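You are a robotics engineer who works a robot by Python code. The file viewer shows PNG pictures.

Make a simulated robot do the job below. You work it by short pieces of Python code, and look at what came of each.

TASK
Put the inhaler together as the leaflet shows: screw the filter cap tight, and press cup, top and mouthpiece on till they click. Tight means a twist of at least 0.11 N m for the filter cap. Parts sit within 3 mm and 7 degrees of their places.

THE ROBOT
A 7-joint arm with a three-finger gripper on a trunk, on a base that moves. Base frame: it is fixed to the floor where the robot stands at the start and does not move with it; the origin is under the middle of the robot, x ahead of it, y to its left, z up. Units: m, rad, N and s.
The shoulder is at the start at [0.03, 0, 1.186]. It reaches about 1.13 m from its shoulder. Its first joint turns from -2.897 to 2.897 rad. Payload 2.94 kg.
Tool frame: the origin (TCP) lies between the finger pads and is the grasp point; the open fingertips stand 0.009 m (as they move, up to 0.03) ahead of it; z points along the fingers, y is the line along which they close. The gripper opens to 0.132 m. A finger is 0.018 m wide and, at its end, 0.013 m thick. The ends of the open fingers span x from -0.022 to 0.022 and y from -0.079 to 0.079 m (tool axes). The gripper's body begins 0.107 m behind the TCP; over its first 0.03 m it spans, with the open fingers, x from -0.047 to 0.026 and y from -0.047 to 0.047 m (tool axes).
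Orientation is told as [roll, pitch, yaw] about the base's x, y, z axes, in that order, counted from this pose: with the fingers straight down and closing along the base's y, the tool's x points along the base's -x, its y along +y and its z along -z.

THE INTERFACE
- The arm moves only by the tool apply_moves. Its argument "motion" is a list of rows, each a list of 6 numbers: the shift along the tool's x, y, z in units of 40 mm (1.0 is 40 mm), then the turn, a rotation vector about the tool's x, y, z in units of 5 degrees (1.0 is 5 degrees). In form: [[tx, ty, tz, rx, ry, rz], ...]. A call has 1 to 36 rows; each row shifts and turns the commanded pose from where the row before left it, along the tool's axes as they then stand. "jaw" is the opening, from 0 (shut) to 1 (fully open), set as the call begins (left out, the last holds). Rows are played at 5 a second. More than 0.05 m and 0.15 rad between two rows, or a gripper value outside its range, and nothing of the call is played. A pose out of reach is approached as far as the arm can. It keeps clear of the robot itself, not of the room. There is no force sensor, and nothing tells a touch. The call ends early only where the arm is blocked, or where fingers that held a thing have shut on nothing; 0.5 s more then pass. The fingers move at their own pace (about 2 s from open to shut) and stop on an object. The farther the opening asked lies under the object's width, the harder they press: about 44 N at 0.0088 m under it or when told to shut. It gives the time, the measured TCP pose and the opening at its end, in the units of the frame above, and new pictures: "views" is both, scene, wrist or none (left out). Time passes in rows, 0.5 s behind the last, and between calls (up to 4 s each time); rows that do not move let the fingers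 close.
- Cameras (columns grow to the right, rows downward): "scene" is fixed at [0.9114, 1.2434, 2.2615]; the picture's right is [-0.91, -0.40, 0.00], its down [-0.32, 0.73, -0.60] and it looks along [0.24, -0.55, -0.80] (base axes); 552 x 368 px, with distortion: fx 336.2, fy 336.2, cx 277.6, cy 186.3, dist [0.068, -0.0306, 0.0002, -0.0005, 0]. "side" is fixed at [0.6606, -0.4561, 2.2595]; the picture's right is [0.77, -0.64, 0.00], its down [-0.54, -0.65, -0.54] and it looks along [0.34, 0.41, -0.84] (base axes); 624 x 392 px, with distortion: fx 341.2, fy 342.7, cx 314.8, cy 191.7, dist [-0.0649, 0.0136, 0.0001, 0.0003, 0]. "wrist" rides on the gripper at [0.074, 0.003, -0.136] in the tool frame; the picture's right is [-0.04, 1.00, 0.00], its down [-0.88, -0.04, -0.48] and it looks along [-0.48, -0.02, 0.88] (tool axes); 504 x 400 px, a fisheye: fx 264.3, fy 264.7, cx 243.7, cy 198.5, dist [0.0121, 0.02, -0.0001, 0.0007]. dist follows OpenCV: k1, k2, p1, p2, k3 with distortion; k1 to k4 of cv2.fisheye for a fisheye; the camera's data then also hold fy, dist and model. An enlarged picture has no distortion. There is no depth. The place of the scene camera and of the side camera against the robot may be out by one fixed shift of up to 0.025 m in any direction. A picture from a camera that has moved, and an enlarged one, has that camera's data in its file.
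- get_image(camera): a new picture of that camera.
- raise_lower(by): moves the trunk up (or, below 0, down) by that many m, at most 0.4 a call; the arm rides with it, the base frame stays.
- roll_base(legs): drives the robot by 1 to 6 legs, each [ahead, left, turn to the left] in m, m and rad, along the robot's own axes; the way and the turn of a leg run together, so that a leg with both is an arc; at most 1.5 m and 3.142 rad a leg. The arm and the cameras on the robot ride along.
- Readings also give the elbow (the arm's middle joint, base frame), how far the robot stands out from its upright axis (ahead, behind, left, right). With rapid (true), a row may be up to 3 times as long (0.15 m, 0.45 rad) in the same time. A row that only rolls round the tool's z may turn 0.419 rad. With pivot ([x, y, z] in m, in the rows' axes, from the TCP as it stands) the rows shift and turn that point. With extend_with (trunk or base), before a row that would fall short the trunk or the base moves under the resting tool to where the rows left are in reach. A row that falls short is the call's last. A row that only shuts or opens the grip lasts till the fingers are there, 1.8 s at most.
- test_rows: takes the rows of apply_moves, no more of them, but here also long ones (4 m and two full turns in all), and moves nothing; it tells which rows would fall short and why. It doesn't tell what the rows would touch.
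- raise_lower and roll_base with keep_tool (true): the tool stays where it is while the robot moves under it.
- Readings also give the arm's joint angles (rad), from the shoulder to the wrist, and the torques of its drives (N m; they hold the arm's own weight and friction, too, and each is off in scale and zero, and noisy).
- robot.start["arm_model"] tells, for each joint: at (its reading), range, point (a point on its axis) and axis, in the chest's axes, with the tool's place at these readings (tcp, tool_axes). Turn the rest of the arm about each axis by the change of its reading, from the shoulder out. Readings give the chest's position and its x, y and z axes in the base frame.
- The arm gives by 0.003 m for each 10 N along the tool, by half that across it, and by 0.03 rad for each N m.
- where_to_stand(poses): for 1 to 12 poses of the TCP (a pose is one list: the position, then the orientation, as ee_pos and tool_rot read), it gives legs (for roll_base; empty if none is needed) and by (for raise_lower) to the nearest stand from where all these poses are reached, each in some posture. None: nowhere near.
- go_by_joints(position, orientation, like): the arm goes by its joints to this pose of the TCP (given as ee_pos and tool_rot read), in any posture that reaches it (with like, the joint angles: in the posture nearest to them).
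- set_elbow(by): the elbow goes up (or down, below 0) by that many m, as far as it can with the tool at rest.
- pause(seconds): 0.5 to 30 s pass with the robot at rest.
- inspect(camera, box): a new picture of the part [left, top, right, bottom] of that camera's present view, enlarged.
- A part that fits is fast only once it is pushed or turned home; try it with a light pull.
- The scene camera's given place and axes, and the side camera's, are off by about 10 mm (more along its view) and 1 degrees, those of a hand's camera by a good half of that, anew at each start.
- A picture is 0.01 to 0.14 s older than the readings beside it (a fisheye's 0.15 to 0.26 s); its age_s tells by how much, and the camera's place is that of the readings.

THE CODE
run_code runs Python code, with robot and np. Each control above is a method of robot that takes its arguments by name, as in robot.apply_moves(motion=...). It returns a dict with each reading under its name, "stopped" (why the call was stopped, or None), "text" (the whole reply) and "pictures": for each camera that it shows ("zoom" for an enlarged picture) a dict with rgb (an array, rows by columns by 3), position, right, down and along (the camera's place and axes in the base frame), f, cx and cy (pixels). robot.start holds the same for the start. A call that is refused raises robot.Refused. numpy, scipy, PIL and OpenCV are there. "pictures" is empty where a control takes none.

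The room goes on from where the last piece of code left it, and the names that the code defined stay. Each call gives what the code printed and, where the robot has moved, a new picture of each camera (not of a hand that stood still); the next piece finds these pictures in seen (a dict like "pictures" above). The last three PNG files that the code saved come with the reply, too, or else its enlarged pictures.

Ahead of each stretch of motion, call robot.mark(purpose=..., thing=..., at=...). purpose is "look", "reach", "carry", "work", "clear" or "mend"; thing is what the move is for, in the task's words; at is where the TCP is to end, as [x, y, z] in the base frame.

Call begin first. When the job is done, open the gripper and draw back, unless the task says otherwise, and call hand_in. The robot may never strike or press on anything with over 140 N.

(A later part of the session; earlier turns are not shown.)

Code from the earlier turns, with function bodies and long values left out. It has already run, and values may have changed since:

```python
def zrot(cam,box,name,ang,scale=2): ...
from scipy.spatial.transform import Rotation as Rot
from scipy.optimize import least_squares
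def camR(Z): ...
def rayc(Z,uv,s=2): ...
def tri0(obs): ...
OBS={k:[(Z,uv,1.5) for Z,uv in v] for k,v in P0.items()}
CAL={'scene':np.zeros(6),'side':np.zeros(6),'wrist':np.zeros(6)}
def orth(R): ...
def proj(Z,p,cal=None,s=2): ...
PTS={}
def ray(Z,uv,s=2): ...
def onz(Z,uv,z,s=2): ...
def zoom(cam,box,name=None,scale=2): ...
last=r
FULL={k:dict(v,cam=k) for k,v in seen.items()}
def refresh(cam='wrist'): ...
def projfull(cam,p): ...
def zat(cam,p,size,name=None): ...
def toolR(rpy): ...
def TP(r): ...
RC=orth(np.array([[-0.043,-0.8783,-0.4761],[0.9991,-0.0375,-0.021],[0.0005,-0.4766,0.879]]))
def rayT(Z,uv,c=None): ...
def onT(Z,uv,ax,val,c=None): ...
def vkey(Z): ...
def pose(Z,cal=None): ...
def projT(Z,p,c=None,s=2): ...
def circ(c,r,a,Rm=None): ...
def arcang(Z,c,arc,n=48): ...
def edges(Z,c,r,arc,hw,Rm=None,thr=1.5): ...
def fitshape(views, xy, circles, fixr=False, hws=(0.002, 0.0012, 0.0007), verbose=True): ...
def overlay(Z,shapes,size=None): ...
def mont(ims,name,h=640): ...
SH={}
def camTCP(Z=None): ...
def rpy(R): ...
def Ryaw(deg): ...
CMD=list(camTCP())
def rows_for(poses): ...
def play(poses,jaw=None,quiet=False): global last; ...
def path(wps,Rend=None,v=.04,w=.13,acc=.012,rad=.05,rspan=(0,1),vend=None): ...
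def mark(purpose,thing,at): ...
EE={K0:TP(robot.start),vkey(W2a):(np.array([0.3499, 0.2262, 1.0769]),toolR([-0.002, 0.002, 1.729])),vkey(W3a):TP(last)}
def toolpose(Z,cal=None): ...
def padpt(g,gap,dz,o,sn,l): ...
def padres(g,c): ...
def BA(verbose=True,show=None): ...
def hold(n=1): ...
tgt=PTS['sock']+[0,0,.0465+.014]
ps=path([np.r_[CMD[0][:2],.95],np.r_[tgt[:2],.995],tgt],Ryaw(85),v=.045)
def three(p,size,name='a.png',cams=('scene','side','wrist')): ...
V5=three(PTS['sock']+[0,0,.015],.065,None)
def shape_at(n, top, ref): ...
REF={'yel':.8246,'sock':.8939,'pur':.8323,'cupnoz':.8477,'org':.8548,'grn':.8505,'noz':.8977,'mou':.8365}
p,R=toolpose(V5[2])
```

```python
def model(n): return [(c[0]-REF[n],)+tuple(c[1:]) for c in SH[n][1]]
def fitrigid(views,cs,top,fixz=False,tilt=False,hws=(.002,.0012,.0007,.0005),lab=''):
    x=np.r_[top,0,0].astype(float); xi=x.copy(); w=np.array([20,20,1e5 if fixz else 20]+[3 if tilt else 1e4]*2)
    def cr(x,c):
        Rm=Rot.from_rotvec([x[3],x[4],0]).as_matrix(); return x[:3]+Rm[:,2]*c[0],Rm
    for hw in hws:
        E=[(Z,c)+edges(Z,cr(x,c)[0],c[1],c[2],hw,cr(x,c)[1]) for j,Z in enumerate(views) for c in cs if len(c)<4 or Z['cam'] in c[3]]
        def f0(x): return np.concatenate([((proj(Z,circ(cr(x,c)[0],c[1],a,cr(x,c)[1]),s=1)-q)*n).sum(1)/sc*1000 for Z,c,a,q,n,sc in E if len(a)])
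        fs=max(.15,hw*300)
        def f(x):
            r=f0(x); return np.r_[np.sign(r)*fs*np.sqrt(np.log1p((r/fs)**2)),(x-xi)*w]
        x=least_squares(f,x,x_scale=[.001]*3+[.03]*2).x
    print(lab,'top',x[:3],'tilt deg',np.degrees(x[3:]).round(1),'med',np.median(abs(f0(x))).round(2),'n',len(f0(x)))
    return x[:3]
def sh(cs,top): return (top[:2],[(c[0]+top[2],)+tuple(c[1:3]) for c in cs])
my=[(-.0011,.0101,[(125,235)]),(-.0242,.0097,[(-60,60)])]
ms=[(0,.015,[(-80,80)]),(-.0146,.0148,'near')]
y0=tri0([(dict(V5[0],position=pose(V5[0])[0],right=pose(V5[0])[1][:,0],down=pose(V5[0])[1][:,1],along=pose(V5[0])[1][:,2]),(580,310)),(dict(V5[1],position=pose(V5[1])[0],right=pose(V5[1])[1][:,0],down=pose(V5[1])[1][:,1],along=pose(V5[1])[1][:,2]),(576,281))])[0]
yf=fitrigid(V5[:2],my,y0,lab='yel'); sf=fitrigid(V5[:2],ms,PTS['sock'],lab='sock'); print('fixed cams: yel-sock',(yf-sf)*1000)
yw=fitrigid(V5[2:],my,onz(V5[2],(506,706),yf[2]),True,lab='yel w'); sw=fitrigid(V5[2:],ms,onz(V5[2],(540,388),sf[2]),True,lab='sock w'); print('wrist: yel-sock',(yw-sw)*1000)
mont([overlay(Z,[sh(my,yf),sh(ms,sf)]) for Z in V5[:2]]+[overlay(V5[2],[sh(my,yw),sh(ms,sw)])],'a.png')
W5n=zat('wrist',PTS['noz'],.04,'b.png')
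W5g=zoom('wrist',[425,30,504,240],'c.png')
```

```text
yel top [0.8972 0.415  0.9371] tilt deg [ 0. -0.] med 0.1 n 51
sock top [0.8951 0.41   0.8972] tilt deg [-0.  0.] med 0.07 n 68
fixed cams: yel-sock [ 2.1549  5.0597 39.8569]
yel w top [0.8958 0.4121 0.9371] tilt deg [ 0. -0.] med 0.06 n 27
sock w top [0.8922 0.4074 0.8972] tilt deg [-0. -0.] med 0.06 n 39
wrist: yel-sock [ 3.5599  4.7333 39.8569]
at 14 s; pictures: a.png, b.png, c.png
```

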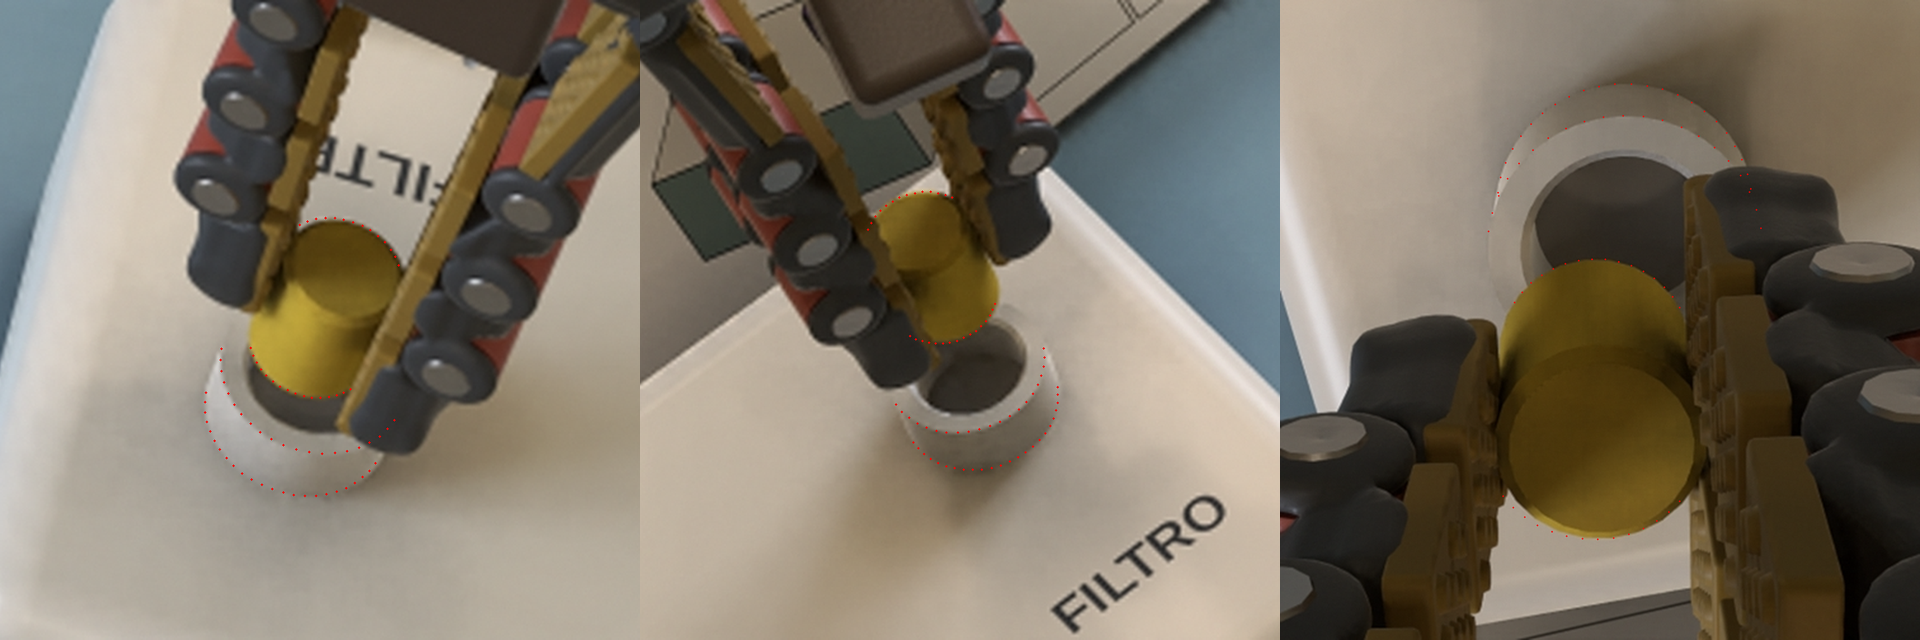

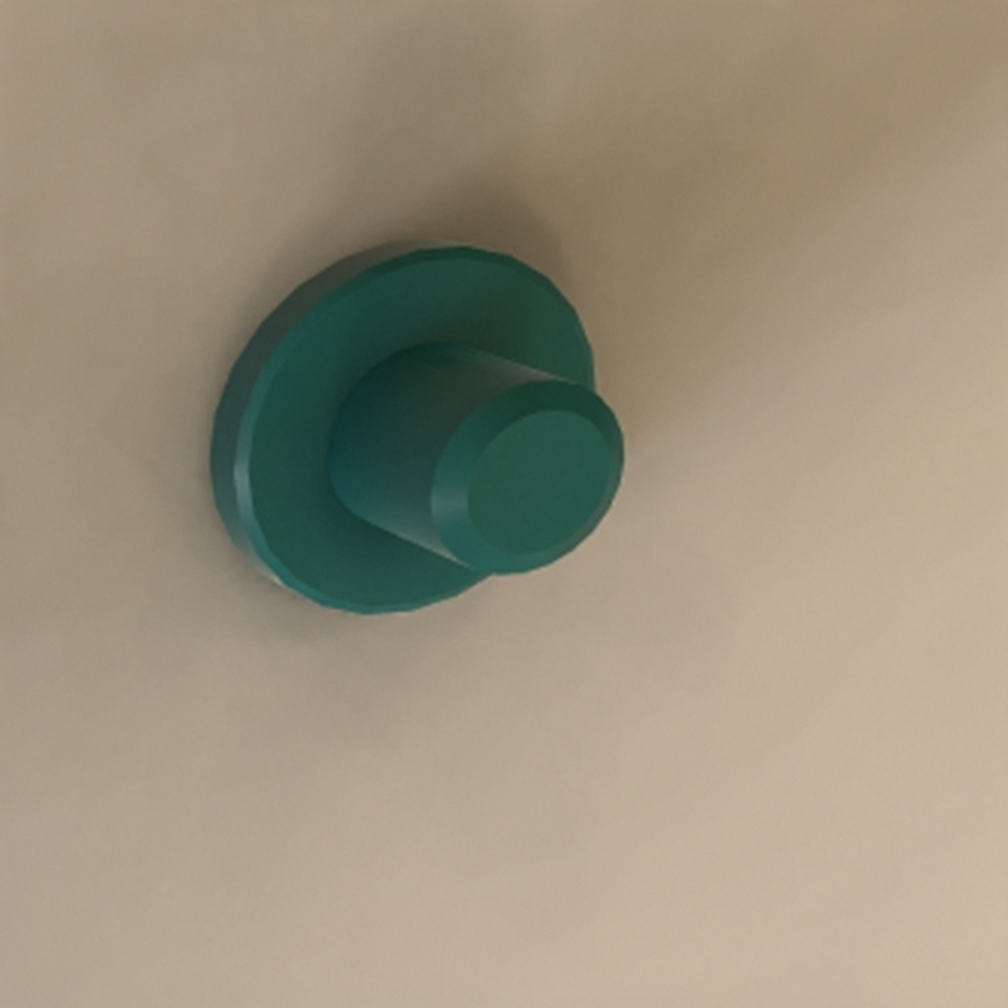

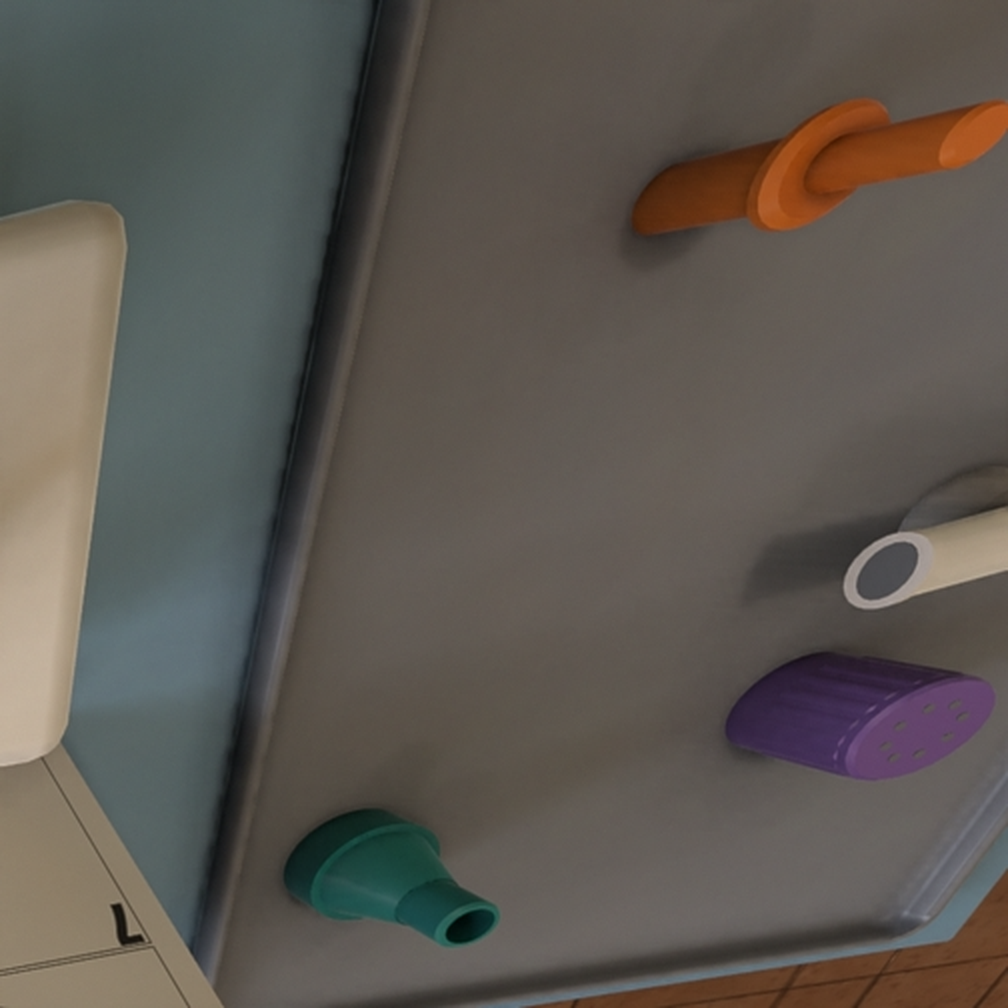

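```python
OBS['noz']+=[(W5n,(538,482),4)]
OBS['org']+=[(W5g,(977,135),2)]
OBS['pur']+=[(W5g,(923,730),2)]
OBS['grn']+=[(W5g,(470,926),2)]
OBS['sock']=[(Z,tuple(proj(Z,sf)),2.5) for Z in V5[:2]]+OBS['sock']+[(V5[2],tuple(proj(V5[2],sw)),3)]
OBS['h5']=[(Z,tuple(proj(Z,yf)),3) for Z in V5[:2]]+[(V5[2],(506,708),3)]
BA(show=['sock','noz','h5','org','pur','grn','cupnoz','mou'])
p,R=toolpose(V5[2]); print('tool',p,rpy(R),'cmd',CMD[0],'held',R.T@(PTS['h5']-p)); print((PTS['h5']-PTS['sock'])*1000)
yw=fitrigid(V5,my+[(0,.0087,'all',['wrist'])],PTS['h5'],tilt=True,hws=(.0008,.0005,.0004),lab='yel all')
overlay(V5[2],[sh(my+[(0,.0087,'all')],yw),sh(ms,PTS['sock'])]).save('a.png')
```

```text
scene [-0.0097  0.0096  0.026   0.005   0.0078 -0.0063]
side [ 0.0118  0.0021  0.0148  0.0069  0.0072 -0.0033]
wrist [ 0.001   0.0025  0.0035 -0.006  -0.0105 -0.0073]
[0.4227 0.0511 1.2121] [-0.0004 -0.0001  0.0006  0.0002 -0.0003  0.0013]
[0.3598 0.151  1.2114] [-0.0001  0.0012  0.0007  0.0007 -0.0011 -0.0018]
[0.382  0.1535 1.019 ] [-0.0011  0.0001 -0.0009  0.0006 -0.0013  0.0006]
[0.8858 0.3389 1.0935] [0.0004 0.0007 0.     0.0008 0.0001 0.    ]
cost 44.15226750363323 pad [ 0.0089 -0.0147 -0.0215 -0.0407 -0.0476 -0.0668  0.0091  0.009   0.0086  0.009   0.0086  0.0087  0.0131  0.0001  0.0017  0.0016  0.0022  0.0023  0.0028] [0.0212] sd wrist [0.0002 0.0004 0.0007 0.0017 0.0012 0.0008]
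cupnoz [0.4631 0.1931 0.8506] [0.0005 0.0005 0.001 ] [[0.2, -0.7], [-1.0, -0.3], [1.0, -0.3], [0.3, -0.9], [0.3, 0.7]]
org [0.5579 0.3257 0.8582] [0.0005 0.0005 0.0009] [[-0.2, -0.4], [-0.5, -0.1], [0.9, 1.0], [0.5, -0.1], [0.5, -0.0], [-0.8, -1.5]]
pur [0.4248 0.4963 0.8361] [0.0006 0.0007 0.001 ] [[-0.7, 0.2], [0.6, -0.3], [-0.3, -1.5], [-0.6, -0.7], [1.1, 1.3]]
mou [0.4159 0.4296 0.8393] [0.0006 0.0006 0.001 ] [[0.7, 0.6], [-0.4, 0.9], [0.6, 0.4], [-3.3, -0.1], [-0.4, -1.0]]
grn [0.5671 0.5503 0.8549] [0.0006 0.0008 0.0011] [[0.0, -0.1], [-0.6, -0.5], [-0.6, 0.1], [0.0, -0.6], [0.2, 0.2]]
sock [0.8928 0.4082 0.8976] [0.0007 0.0007 0.0012] [[-0.1, 0.3], [0.6, 0.8], [1.3, -0.0], [-1.2, 0.6], [-2.3, 0.9]]
noz [0.7994 0.3857 0.9013] [0.0006 0.0006 0.001 ] [[0.9, 0.2], [-0.7, 0.1], [-0.7, 0.3], [-1.6, -0.4]]
h5 [0.8953 0.4132 0.9374] [0.0007 0.0007 0.0012] [[-3.2, -1.3], [2.5, -0.9], [2.5, 0.1]]
tool [0.8959 0.4128 0.9574] [-0.0033  0.0016  1.4863] cmd [0.8955 0.41   0.9574] held [-0.0004  0.0007  0.02  ]
[ 2.5421  4.9987 39.7881]
yel all top [0.8952 0.4133 0.9377] tilt deg [-0.2  0.7] med 0.1 n 101
at 14 s; pictures: a.png
```

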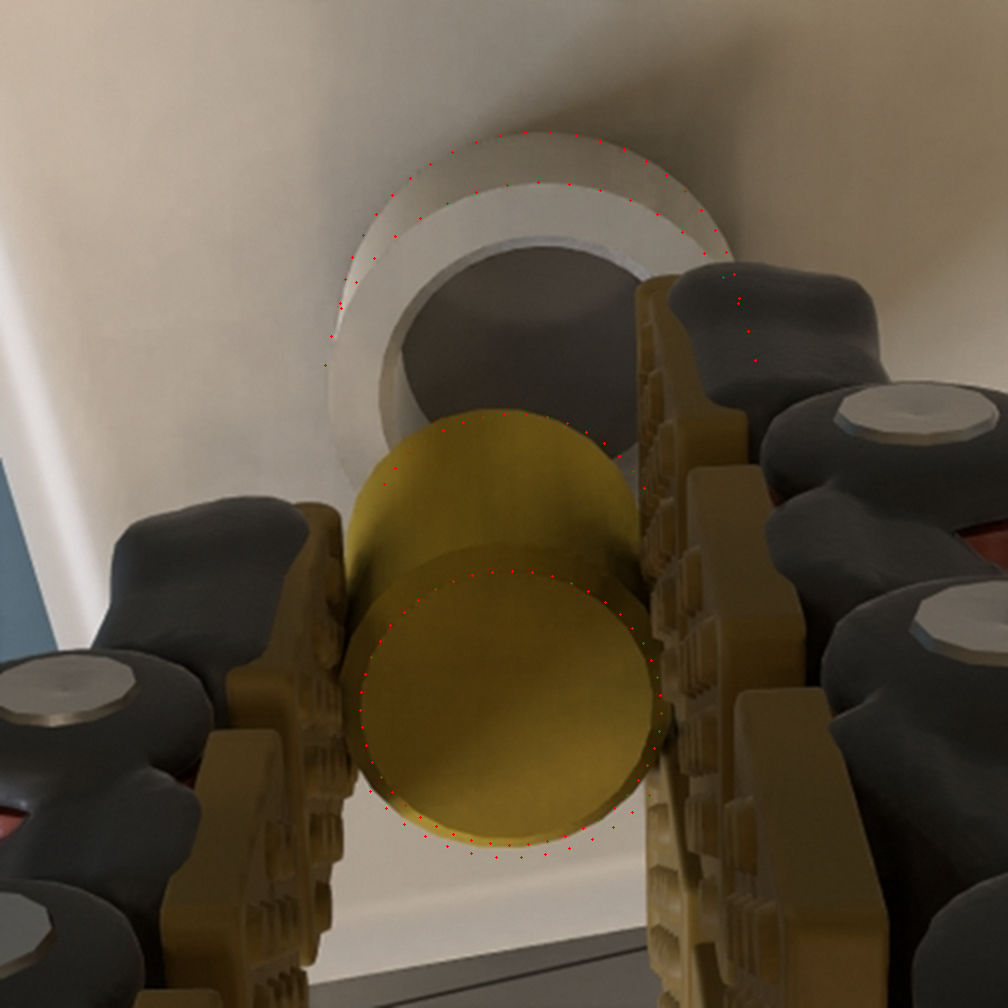

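```python
d=np.array([-.003,-.0048,-.0115])
play(path([CMD[0]+d],v=.01,acc=.008))
refresh(); EE[vkey(FULL['wrist'])]=TP(last)
V6=three(PTS['sock']+[0,0,.008],.055,None)
def anchor(Z,p_est,p_true):  # shift this wrist view so that a known fixed thing is at its known place
    k=vkey(Z); n=CAL.get(k,np.zeros(6)).copy(); n[:3]+=p_true-p_est; CAL[k]=n
def setrot(Z,R):
    k=vkey(Z); n=CAL.get(k,np.zeros(6)).copy(); n[3:]=Rot.from_matrix(R@RC@orth(camR(Z)).T).as_rotvec(); CAL[k]=n
setrot(V6[2],R)
sw=fitrigid(V6[2:],ms,PTS['sock'],True,hws=(.003,.002,.001,.0005),lab='sock w'); anchor(V6[2],sw,PTS['sock'])
yf=fitrigid(V6[:2],my,PTS['h5']+d,lab='yel'); print((yf-PTS['sock'])*1000)
yw=fitrigid(V6[2:],my[1:],yf,True,lab='yel w'); print((yw-PTS['sock'])*1000)
mont([overlay(Z,[sh(my,yf),sh(ms,PTS['sock'])]) for Z in V6],'a.png')
```

```text
t 15.1 cmd [0.8925 0.4052 0.9459] [0.     0.     1.4835] 
 cam-cmd [-0.1475  1.3651  0.0036] [-0.0018 -0.0021  0.0011] ee-cmd [0.6156 1.5467 0.3183] gap 0.0187 
 q [0.747, 0.819, 0.279, 1.031, -0.002, 1.007, -0.503] tau [2.17, -24.29, -34.81, -7.83, 0.38, 0.3, -0.03] [-0.249, 0.291] None ["joints allow a turn about the tool's z of: [3.491, -2.443]"]
sock w top [0.8944 0.4094 0.8976] tilt deg [ 0. -0.] med 0.18 n 31
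yel top [0.8925 0.4076 0.927 ] tilt deg [ 0. -0.] med 0.09 n 50
[-0.2307 -0.551  29.3971]
yel w top [0.8911 0.4051 0.927 ] tilt deg [ 0. -0.] med 0.03 n 16
[-1.7196 -3.1215 29.3971]
at 15 s; pictures: scene, wrist, side, a.png
```

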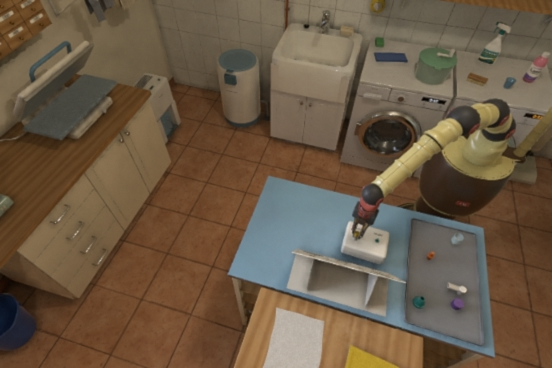

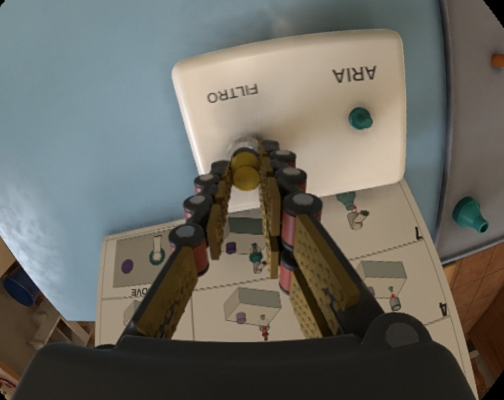

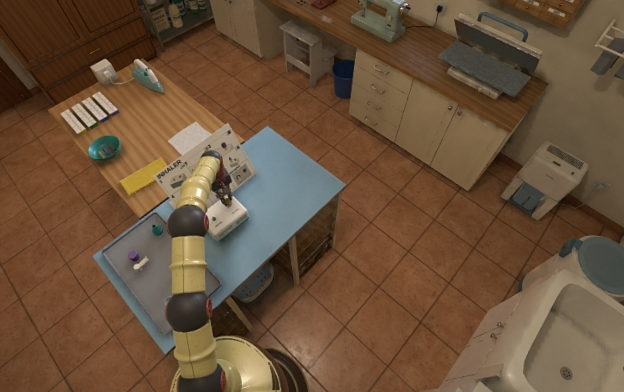

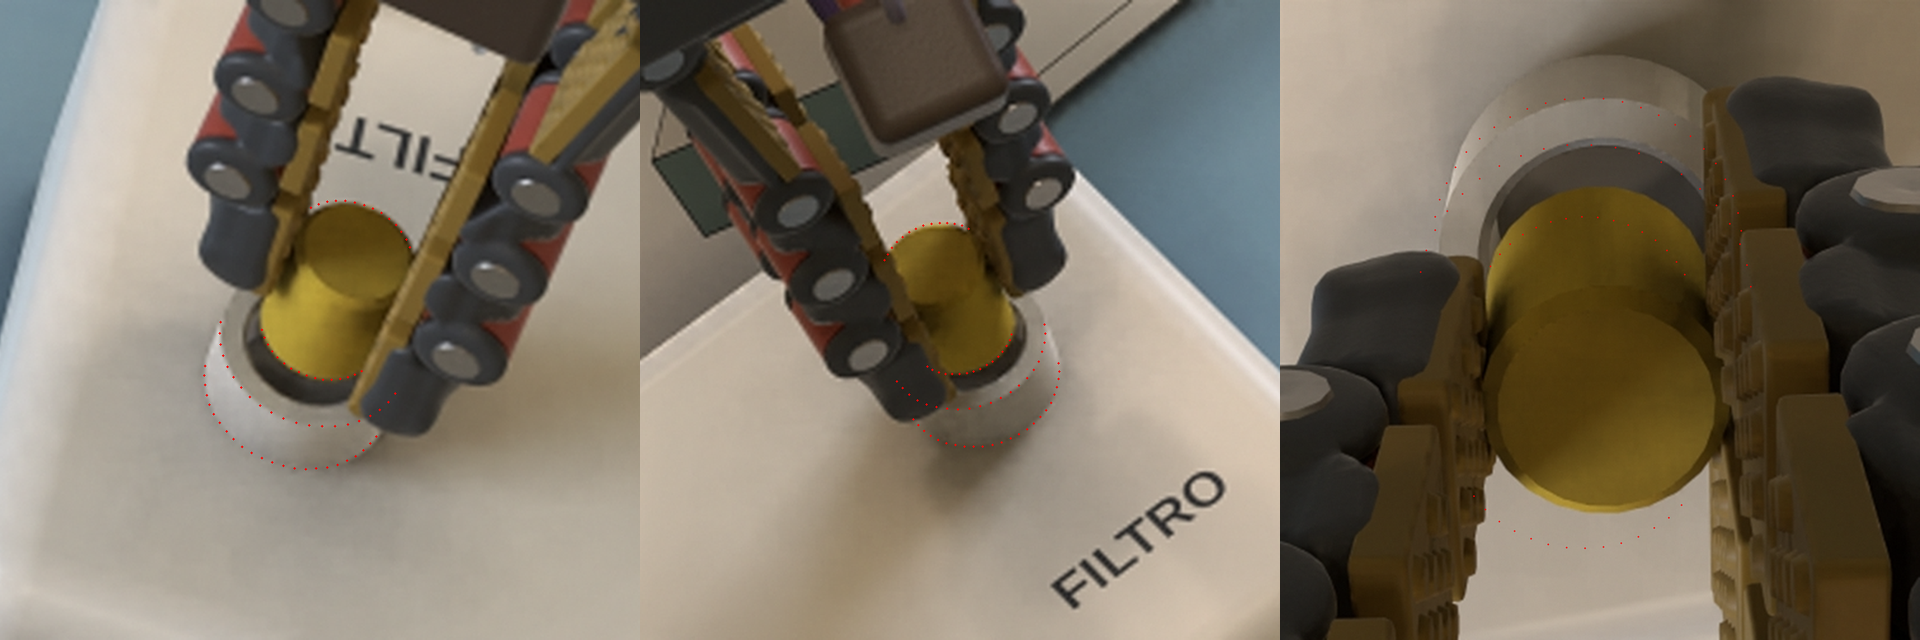

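```python
CAL.pop(vkey(V6[2]))
d=np.array([0,.0004,-.0168])
play(path([CMD[0]+d],v=.005,acc=.003))
refresh()
V7=three(PTS['sock']+[0,0,.005],.055,None)
yf=fitrigid(V7[:2],my[:1],yf+d,lab='yel'); print((yf-PTS['sock'])*1000)
mont([overlay(Z,[sh(my[:1],yf),sh(ms,PTS['sock'])] if Z['cam']!='wrist' else []) for Z in V7],'a.png')
```

```text
t 16.3 cmd [0.8925 0.4056 0.9291] [0.     0.     1.4835] 
 cam-cmd [0.7261 0.4924 0.6484] [-0.0039 -0.0016  0.002 ] ee-cmd [1.1156 2.4467 0.7183] gap 0.0187 
 q [0.745, 0.836, 0.286, 1.028, -0.003, 0.986, -0.503] tau [1.3, -25.29, -34.72, -7.86, 0.41, 0.37, -0.13] [-0.249, 0.291] None ["joints allow a turn about the tool's z of: [3.491, -2.443]"]
yel top [0.8916 0.408  0.9109] tilt deg [-0.  0.] med 0.06 n 27
[-1.1613 -0.2072 13.2907]
at 16 s; pictures: scene, wrist, side, a.png
```

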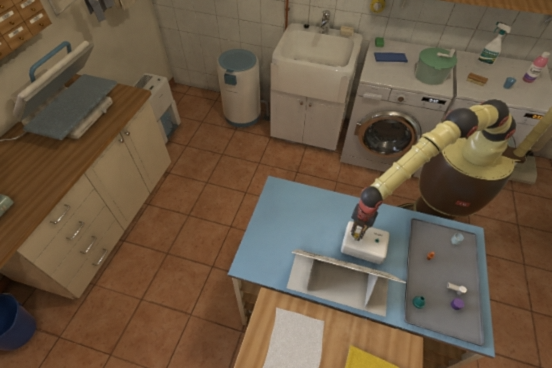

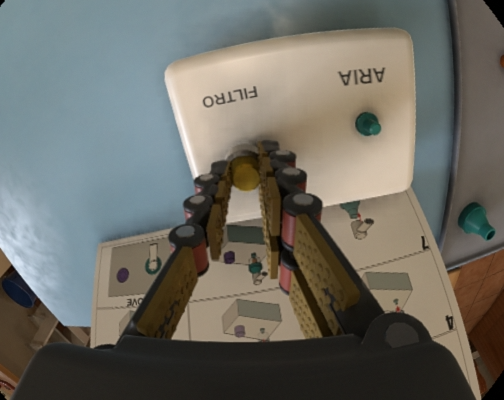

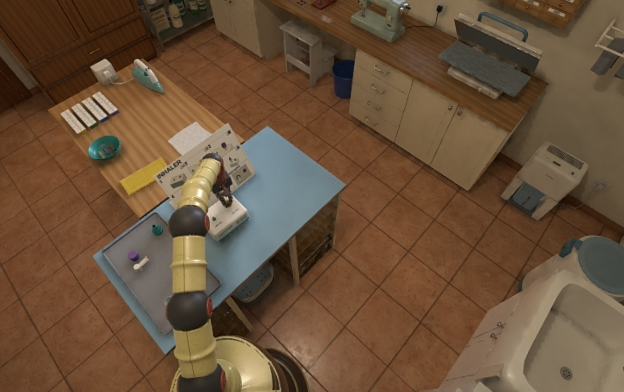

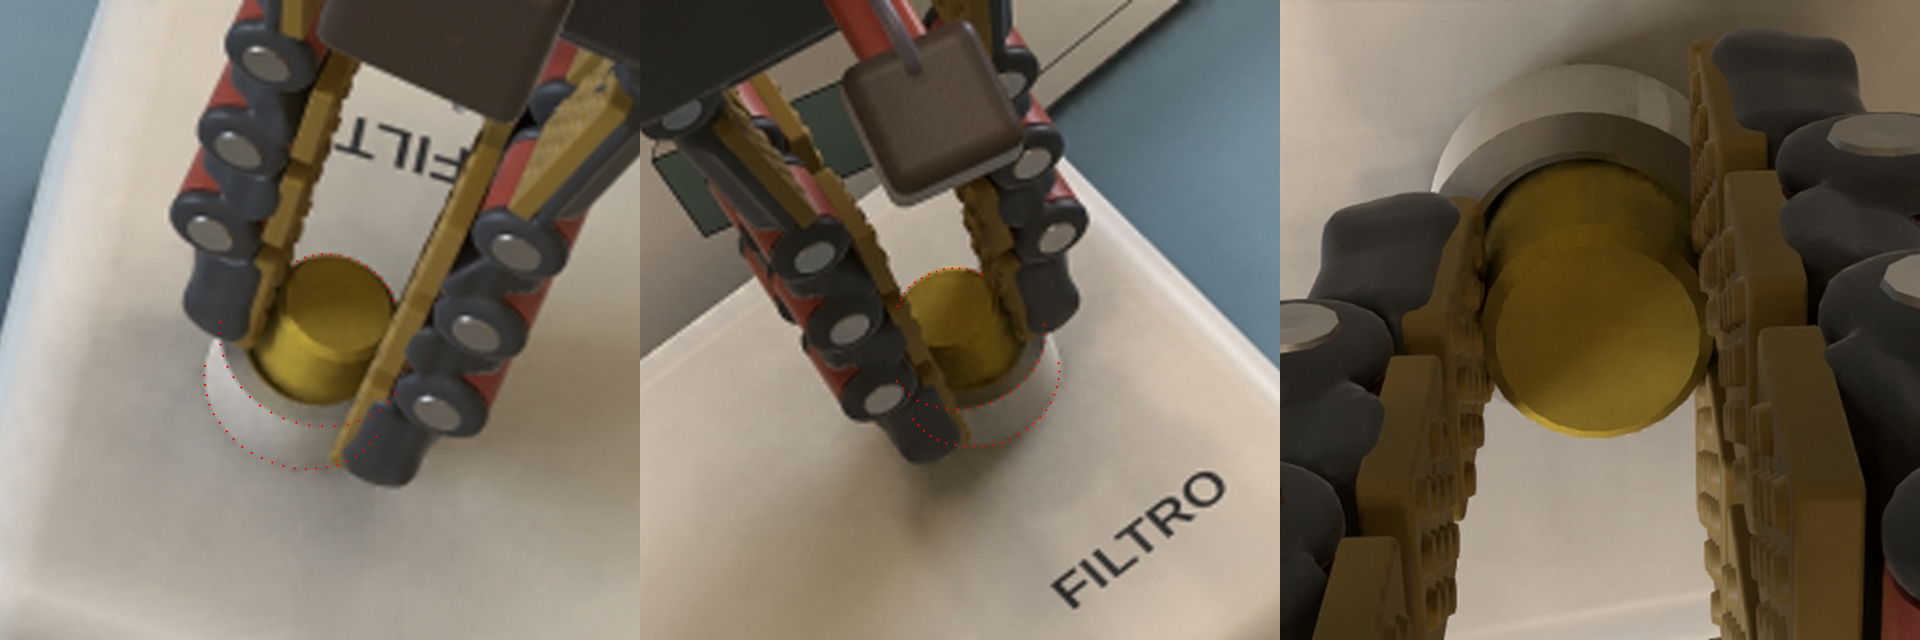

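```python
mark('clear','filter',CMD[0]+[0,0,.05])
play(hold(),jaw=.034,quiet=True)
tgt=PTS['pur']+[.0005,-.0015,.045]
ps=path([CMD[0]+[0,0,.065],np.r_[tgt[:2],.96],tgt],Ryaw(92),v=.045,rad=.04)
print(len(ps),robot.test_rows(motion=rows_for(ps))['text'])
mark('reach','filter cap',PTS['pur']+[0,0,.012])
play(ps,jaw=.062)
refresh(); EE[vkey(FULL['wrist'])]=TP(last)
V8=three(PTS['sock']+[0,0,.005],.055,None,cams=('scene','side'))
yf=fitrigid(V8,[(-.0011,.0101,'far')],yf,lab='yel'); print((yf-PTS['sock'])*1000)
mont([overlay(Z,[sh(my[:1],yf),sh(ms,PTS['sock'])]) for Z in V8],'a.png')
W8=zat('wrist',PTS['pur']-[0,0,.01],.075); overlay(W8,[sh(model('pur'),PTS['pur'])]).save('b.png')
W8b=zoom('wrist',[40,30,330,300],'c.png')
for n in ('mou','grn','pur'): print(n,proj(W8b,PTS[n]))
```

```text
17 every row is in reach
t 21.4 cmd [0.4253 0.4948 0.8811] [0.     0.     1.6057] 
 cam-cmd [0.7359 1.0269 0.6214] [-0.0016  0.0004  0.0007] ee-cmd [1.1197 0.3804 0.7375] gap 0.0615 
 q [0.098, 0.775, 0.382, 1.136, 0.0, 0.843, 0.024] tau [1.25, -23.07, -33.1, -5.86, 0.46, 0.25, -0.06] [-0.249, 0.291] None ["joints allow a turn about the tool's z of: [2.967, -2.967]"]
yel top [0.8925 0.4083 0.909 ] tilt deg [-0. -0.] med 0.09 n 45
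[-0.3168  0.0783 11.3876]
mou [796.2334 300.1199]
grn [292.1182 750.0791]
pur [758.3398 561.1583]
at 21 s; pictures: scene, wrist, side, a.png, b.png, c.png
```

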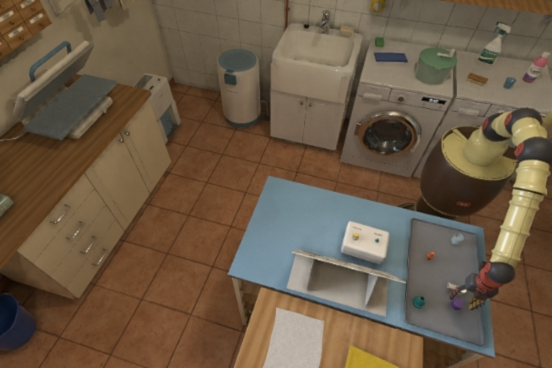

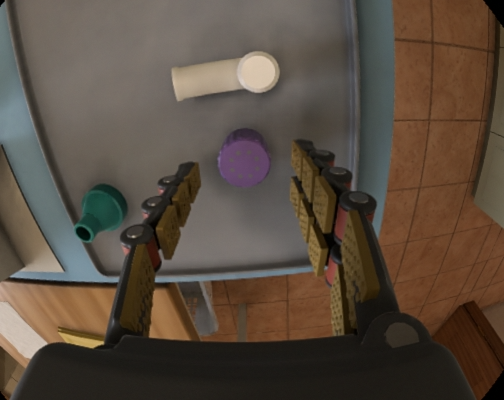

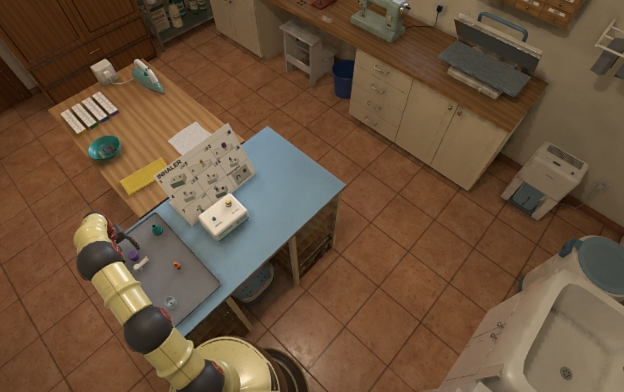

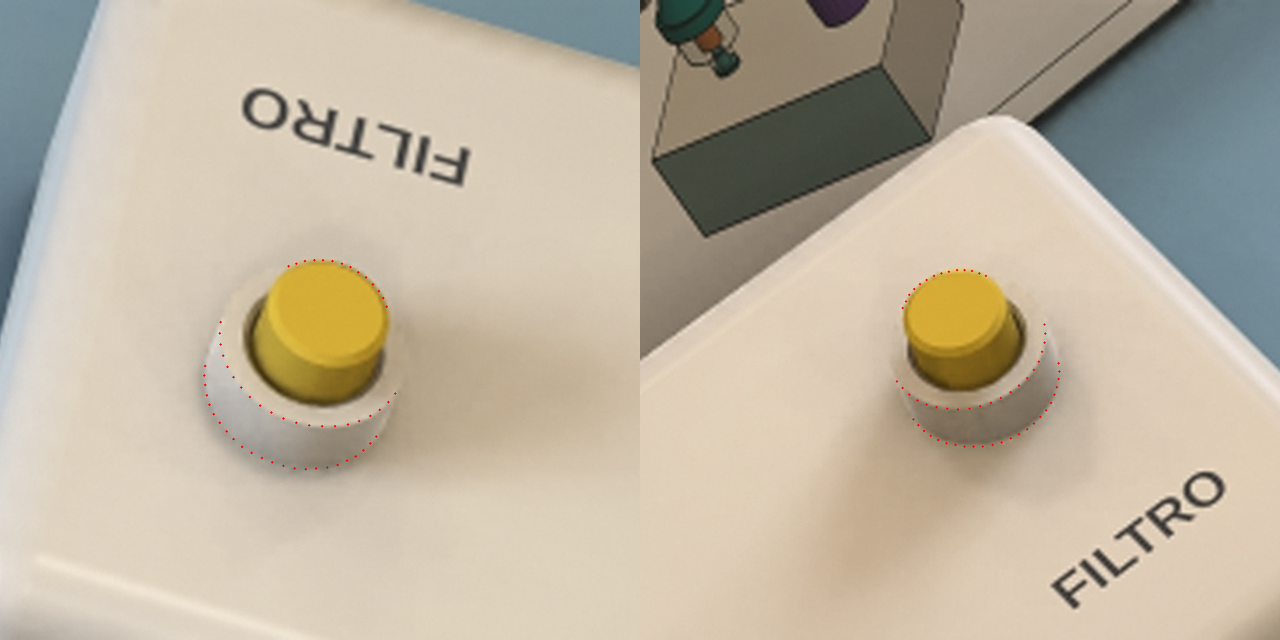

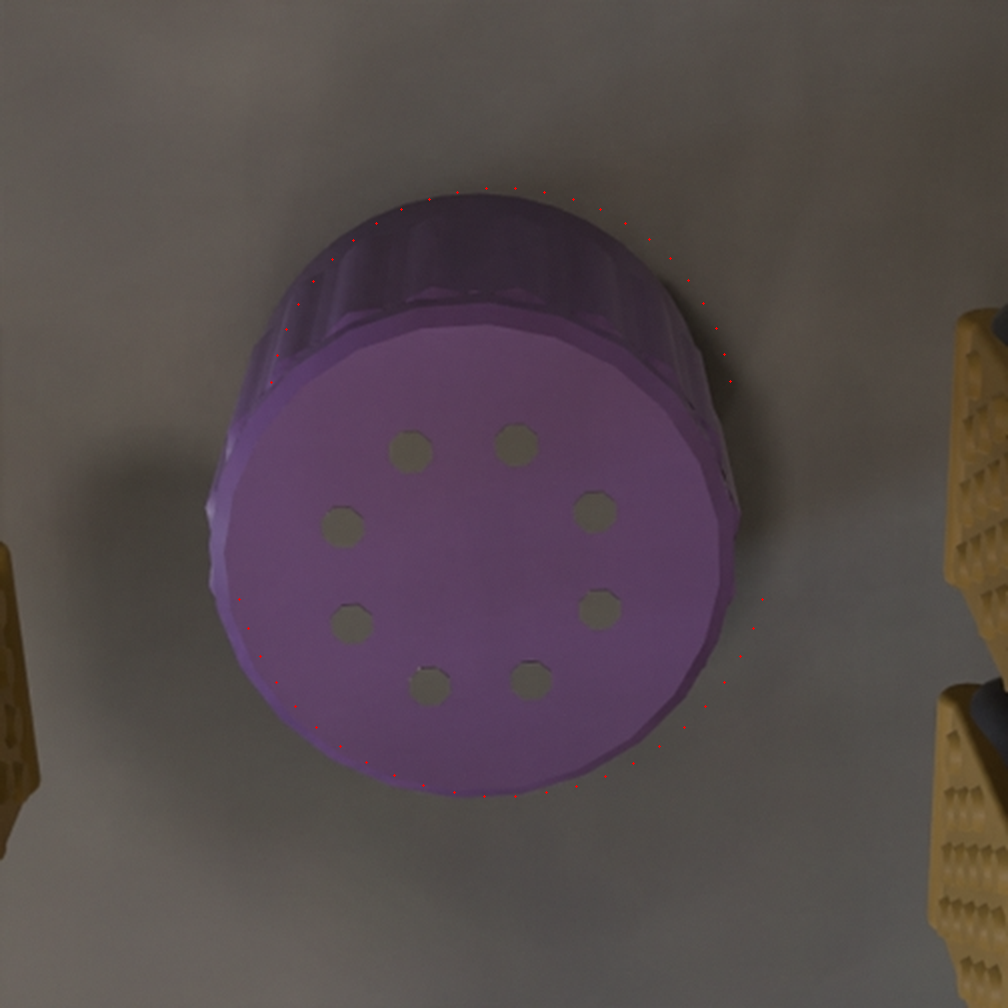

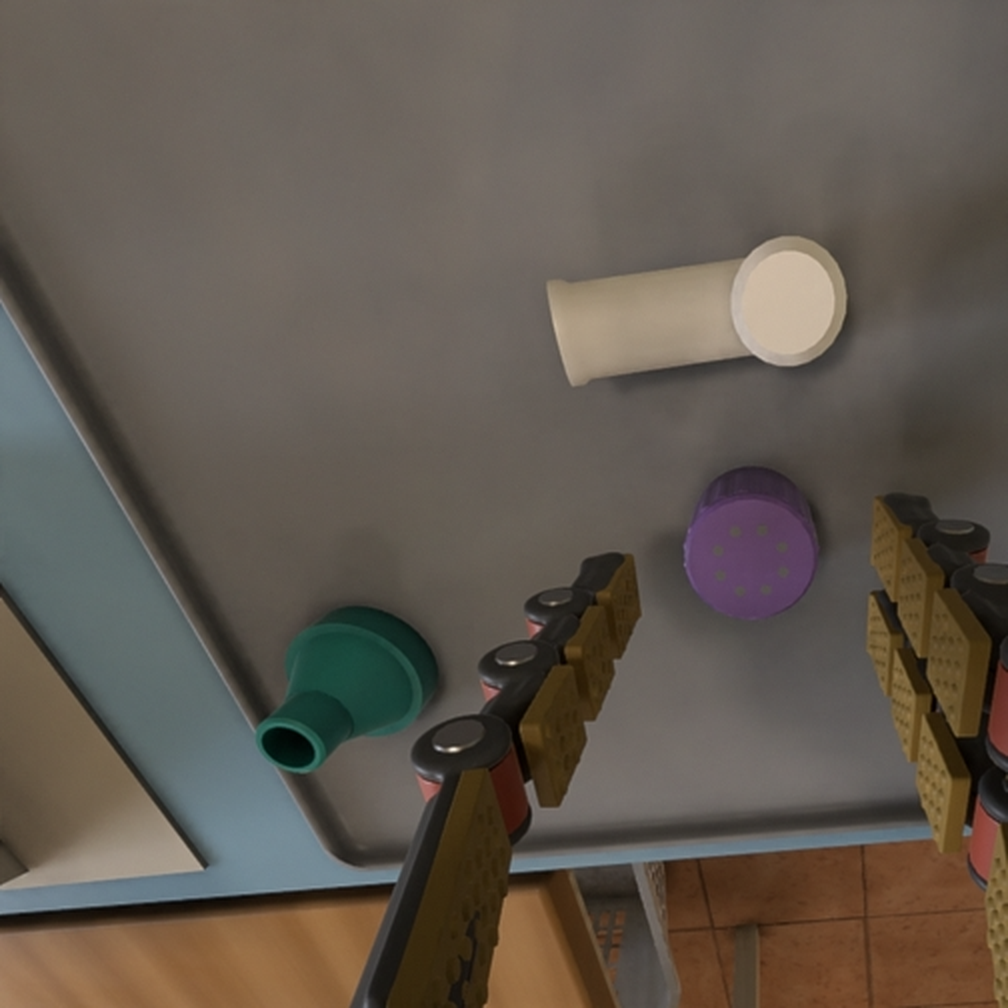

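```python
dots8=np.array([(410,451),(516,445),(595,512),(600,609),(531,680),(429,686),(351,624),(342,527)])
cen=np.mean([onz(W8,u,PTS['pur'][2]) for u in dots8],0)
OBS['pur']+=[(W8,tuple(proj(W8,cen)),2)]
OBS['mou']+=[(W8b,(788,302),1.5)]
OBS['grn']+=[(W8b,(289,746),1.5)]
BA(show=['sock','noz','org','pur','grn','cupnoz','mou'])
p,R=toolpose(W8); print('tool',p,rpy(R),'cmd',CMD[0],'cap in tool',R.T@(PTS['pur']-p))
D=np.array([onz(W8,u,PTS['pur'][2]) for u in dots8])-PTS['pur']; print(np.linalg.norm(D,axis=1),np.degrees(np.arctan2(D[:,1],D[:,0])))
# mouthpiece direction
zt=PTS['mou'][2]-.005
a,b=onz(W8b,(547,282),zt),onz(W8b,(574,386),zt); m=(a+b)/2-PTS['mou']; print(m,np.degrees(np.arctan2(m[1],m[0])),np.linalg.norm(a-b))
```

```text
scene [-0.0107  0.0111  0.0271  0.0065  0.0085 -0.0053]
side [ 0.0096  0.0027  0.0146  0.0072  0.009  -0.0029]
wrist [ 0.0011  0.0026  0.0035 -0.0056 -0.0114 -0.007 ]
[0.4227 0.0511 1.2121] [-0.0001  0.0001  0.0005  0.0001 -0.0006  0.0007]
[0.3598 0.151  1.2114] [ 0.0002  0.0014  0.0005  0.0006 -0.0012 -0.0021]
[0.382  0.1535 1.019 ] [-0.0007  0.0002 -0.0011  0.0005 -0.0013  0.0004]
[0.8858 0.3389 1.0935] [ 0.0008  0.0004 -0.0001  0.0005 -0.0001 -0.0003]
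[0.4257 0.422  1.0178] [-0.0011 -0.0004  0.0006  0.0009 -0.0001  0.0008]
cost 49.158461820362355 pad [ 0.0089 -0.0147 -0.0215 -0.0408 -0.0476 -0.0668  0.0091  0.009   0.0086  0.009   0.0086  0.0087  0.0131  0.0001  0.0018  0.0016  0.0022  0.0023  0.0028] [0.0212] sd wrist [0.0002 0.0004 0.0007 0.0016 0.0011 0.0008]
cupnoz [0.4635 0.1931 0.8505] [0.0004 0.0005 0.001 ] [[0.2, -0.8], [-0.9, -0.4], [0.9, -0.1], [0.4, -0.8], [0.3, 0.8]]
org [0.5585 0.3256 0.858 ] [0.0004 0.0005 0.0009] [[-0.3, -0.3], [-0.4, -0.2], [1.2, 1.0], [0.6, -0.1], [0.6, -0.2], [-0.6, -1.6]]
pur [0.4257 0.4963 0.8358] [0.0005 0.0005 0.001 ] [[-1.0, 0.1], [0.7, -1.0], [-0.2, -1.1], [-1.3, -0.7], [1.0, 1.8], [0.8, -0.4]]
mou [0.4167 0.4296 0.839 ] [0.0005 0.0005 0.0009] [[0.7, 0.8], [-0.5, 0.8], [0.6, 0.5], [-3.5, -0.1], [-0.6, -1.1], [0.2, -0.2]]
grn [0.5679 0.55   0.8544] [0.0005 0.0006 0.001 ] [[0.2, -0.1], [-0.4, 0.0], [-0.8, -0.2], [0.2, -1.5], [-0.1, -0.1], [-0.4, 1.6]]
sock [0.8932 0.4078 0.8977] [0.0006 0.0006 0.0011] [[-0.0, 0.4], [0.4, 0.7], [1.4, -0.0], [-1.3, 0.6], [-2.5, 0.6]]
noz [0.7999 0.3854 0.9013] [0.0006 0.0005 0.001 ] [[0.9, 0.0], [-0.7, -0.1], [-0.4, 0.3], [-1.5, -0.5]]
tool [0.4249 0.4955 0.8824] [0.0002 0.0007 1.6072] cmd [0.4253 0.4948 0.8811] cap in tool [-0.0008 -0.0009  0.0466]
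[0.01   0.0099 0.0099 0.01   0.01   0.01   0.0101 0.01  ] [ -63.5358 -108.5834 -154.1308  161.005   115.8963   70.6927   26.1043  -18.5157]
[ 0.0565  0.0073 -0.005 ] 7.415370994835112 0.023856518750535207
at 21 s; pictures: none, as the robot has not moved
```

```python
d=PTS['pur']+[0,0,.012]-p
play(path([CMD[0]+d],v=.015,acc=.008),jaw=.052,quiet=True)
play(hold(),jaw=.0355)
refresh()
W9=zat('wrist',PTS['pur']-[0,0,.01],.075,'a.png')
```

```text
t 23.6 cmd [0.4261 0.4956 0.8465] [0.     0.     1.6057] 
 cam-cmd [ 1.8176 -2.0178  1.2675] [-0.0047 -0.003   0.0009] ee-cmd [ 1.2579 -1.142   1.8101] gap 0.0384 
 q [0.096, 0.822, 0.394, 1.115, -0.002, 0.806, 0.024] tau [1.97, -23.75, -32.54, -6.47, 0.23, 0.42, -0.11] [-0.249, 0.291] None ["joints allow a turn about the tool's z of: [2.967, -2.967]"]
at 24 s; pictures: scene, wrist, side, a.png
```

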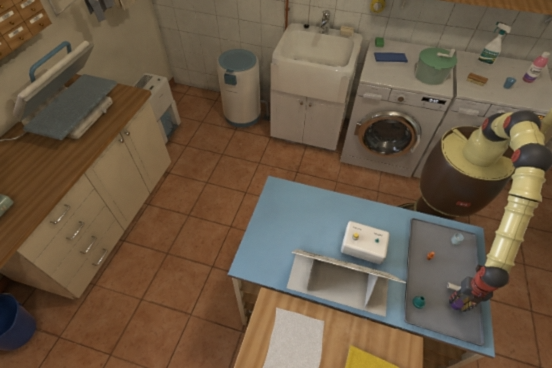

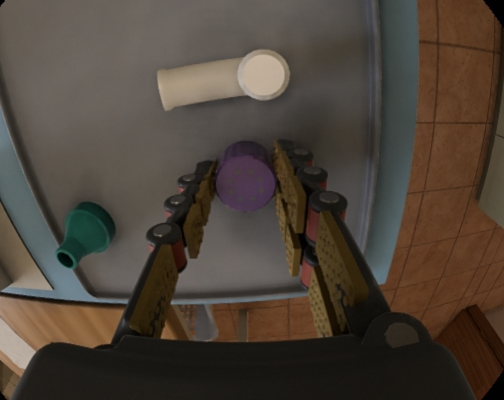

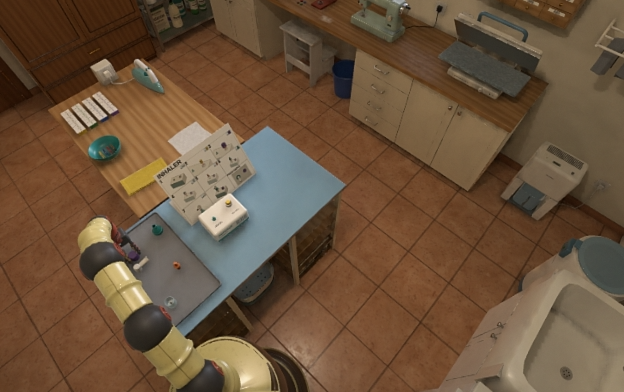

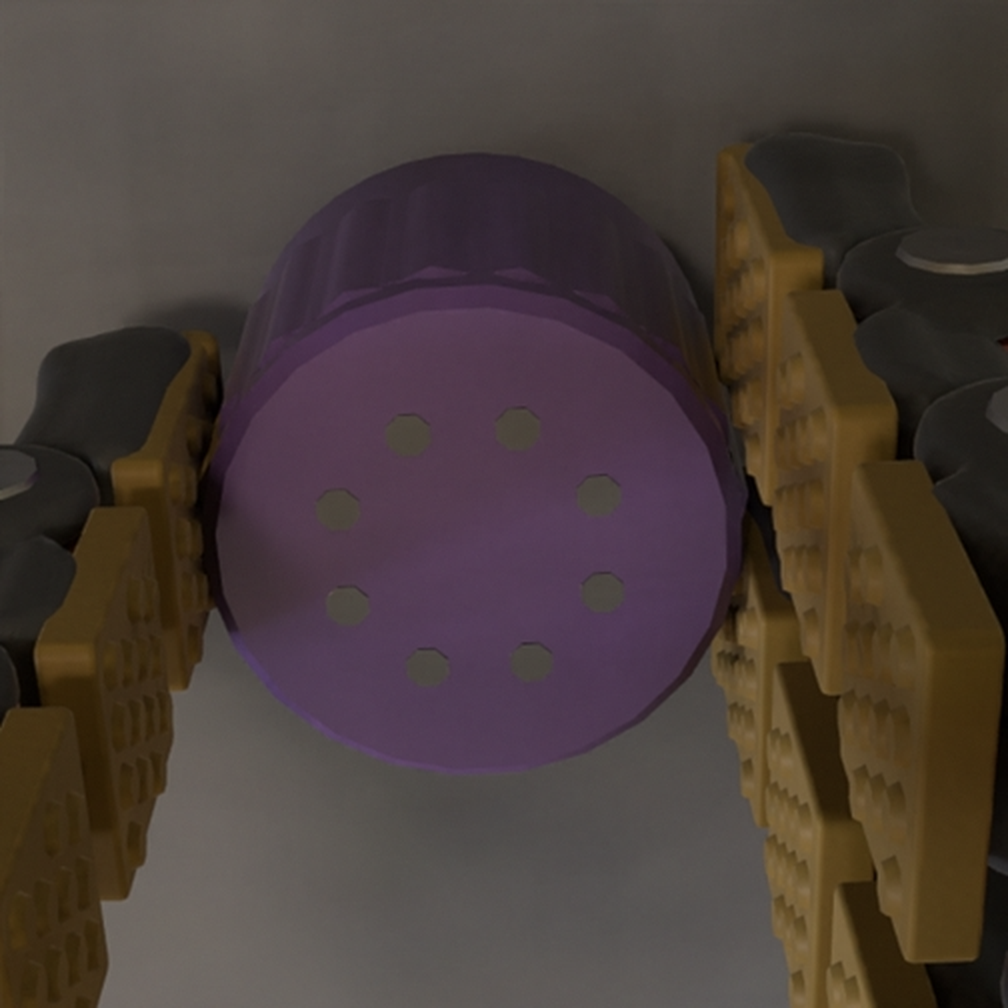

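```python
tgt=np.array([.8925,.4062,.961])
ps=path([np.r_[CMD[0][:2],.965],np.r_[tgt[:2],1.0],tgt],Ryaw(215),v=.042,w=.14,rspan=(.06,.96))
print(len(ps),robot.test_rows(motion=rows_for(ps))['text'])
mark('carry','filter cap',[.893,.408,.935])
play(ps)
refresh(); EE[vkey(FULL['wrist'])]=TP(last)
V10=three(PTS['sock']+[0,0,.025],.09,None)
mp=model('pur')
for Z,f in zip(V10,'abc'): overlay(Z,[sh(ms,PTS['sock']),sh(mp,np.r_[PTS['sock'][:2],.949])]).save(f+'.png')
```

```text
21 every row is in reach
t 28.9 cmd [0.8925 0.4062 0.961 ] [ 0.      0.     -2.5307] 
 cam-cmd [ 0.7428 -3.2243  1.5492] [0.0001 0.0009 0.0025] ee-cmd [-0.4  0.7  2.2] gap 0.0384 
 q [0.749, 0.791, 0.295, 1.019, 0.005, 1.031, -2.777] tau [1.94, -23.7, -34.54, -7.17, 0.23, 0.37, -0.04] [-0.249, 0.291] None ["joints allow a turn about the tool's z of: [5.76, -0.175]"]
at 29 s; pictures: scene, wrist, side, a.png, b.png, c.png
```

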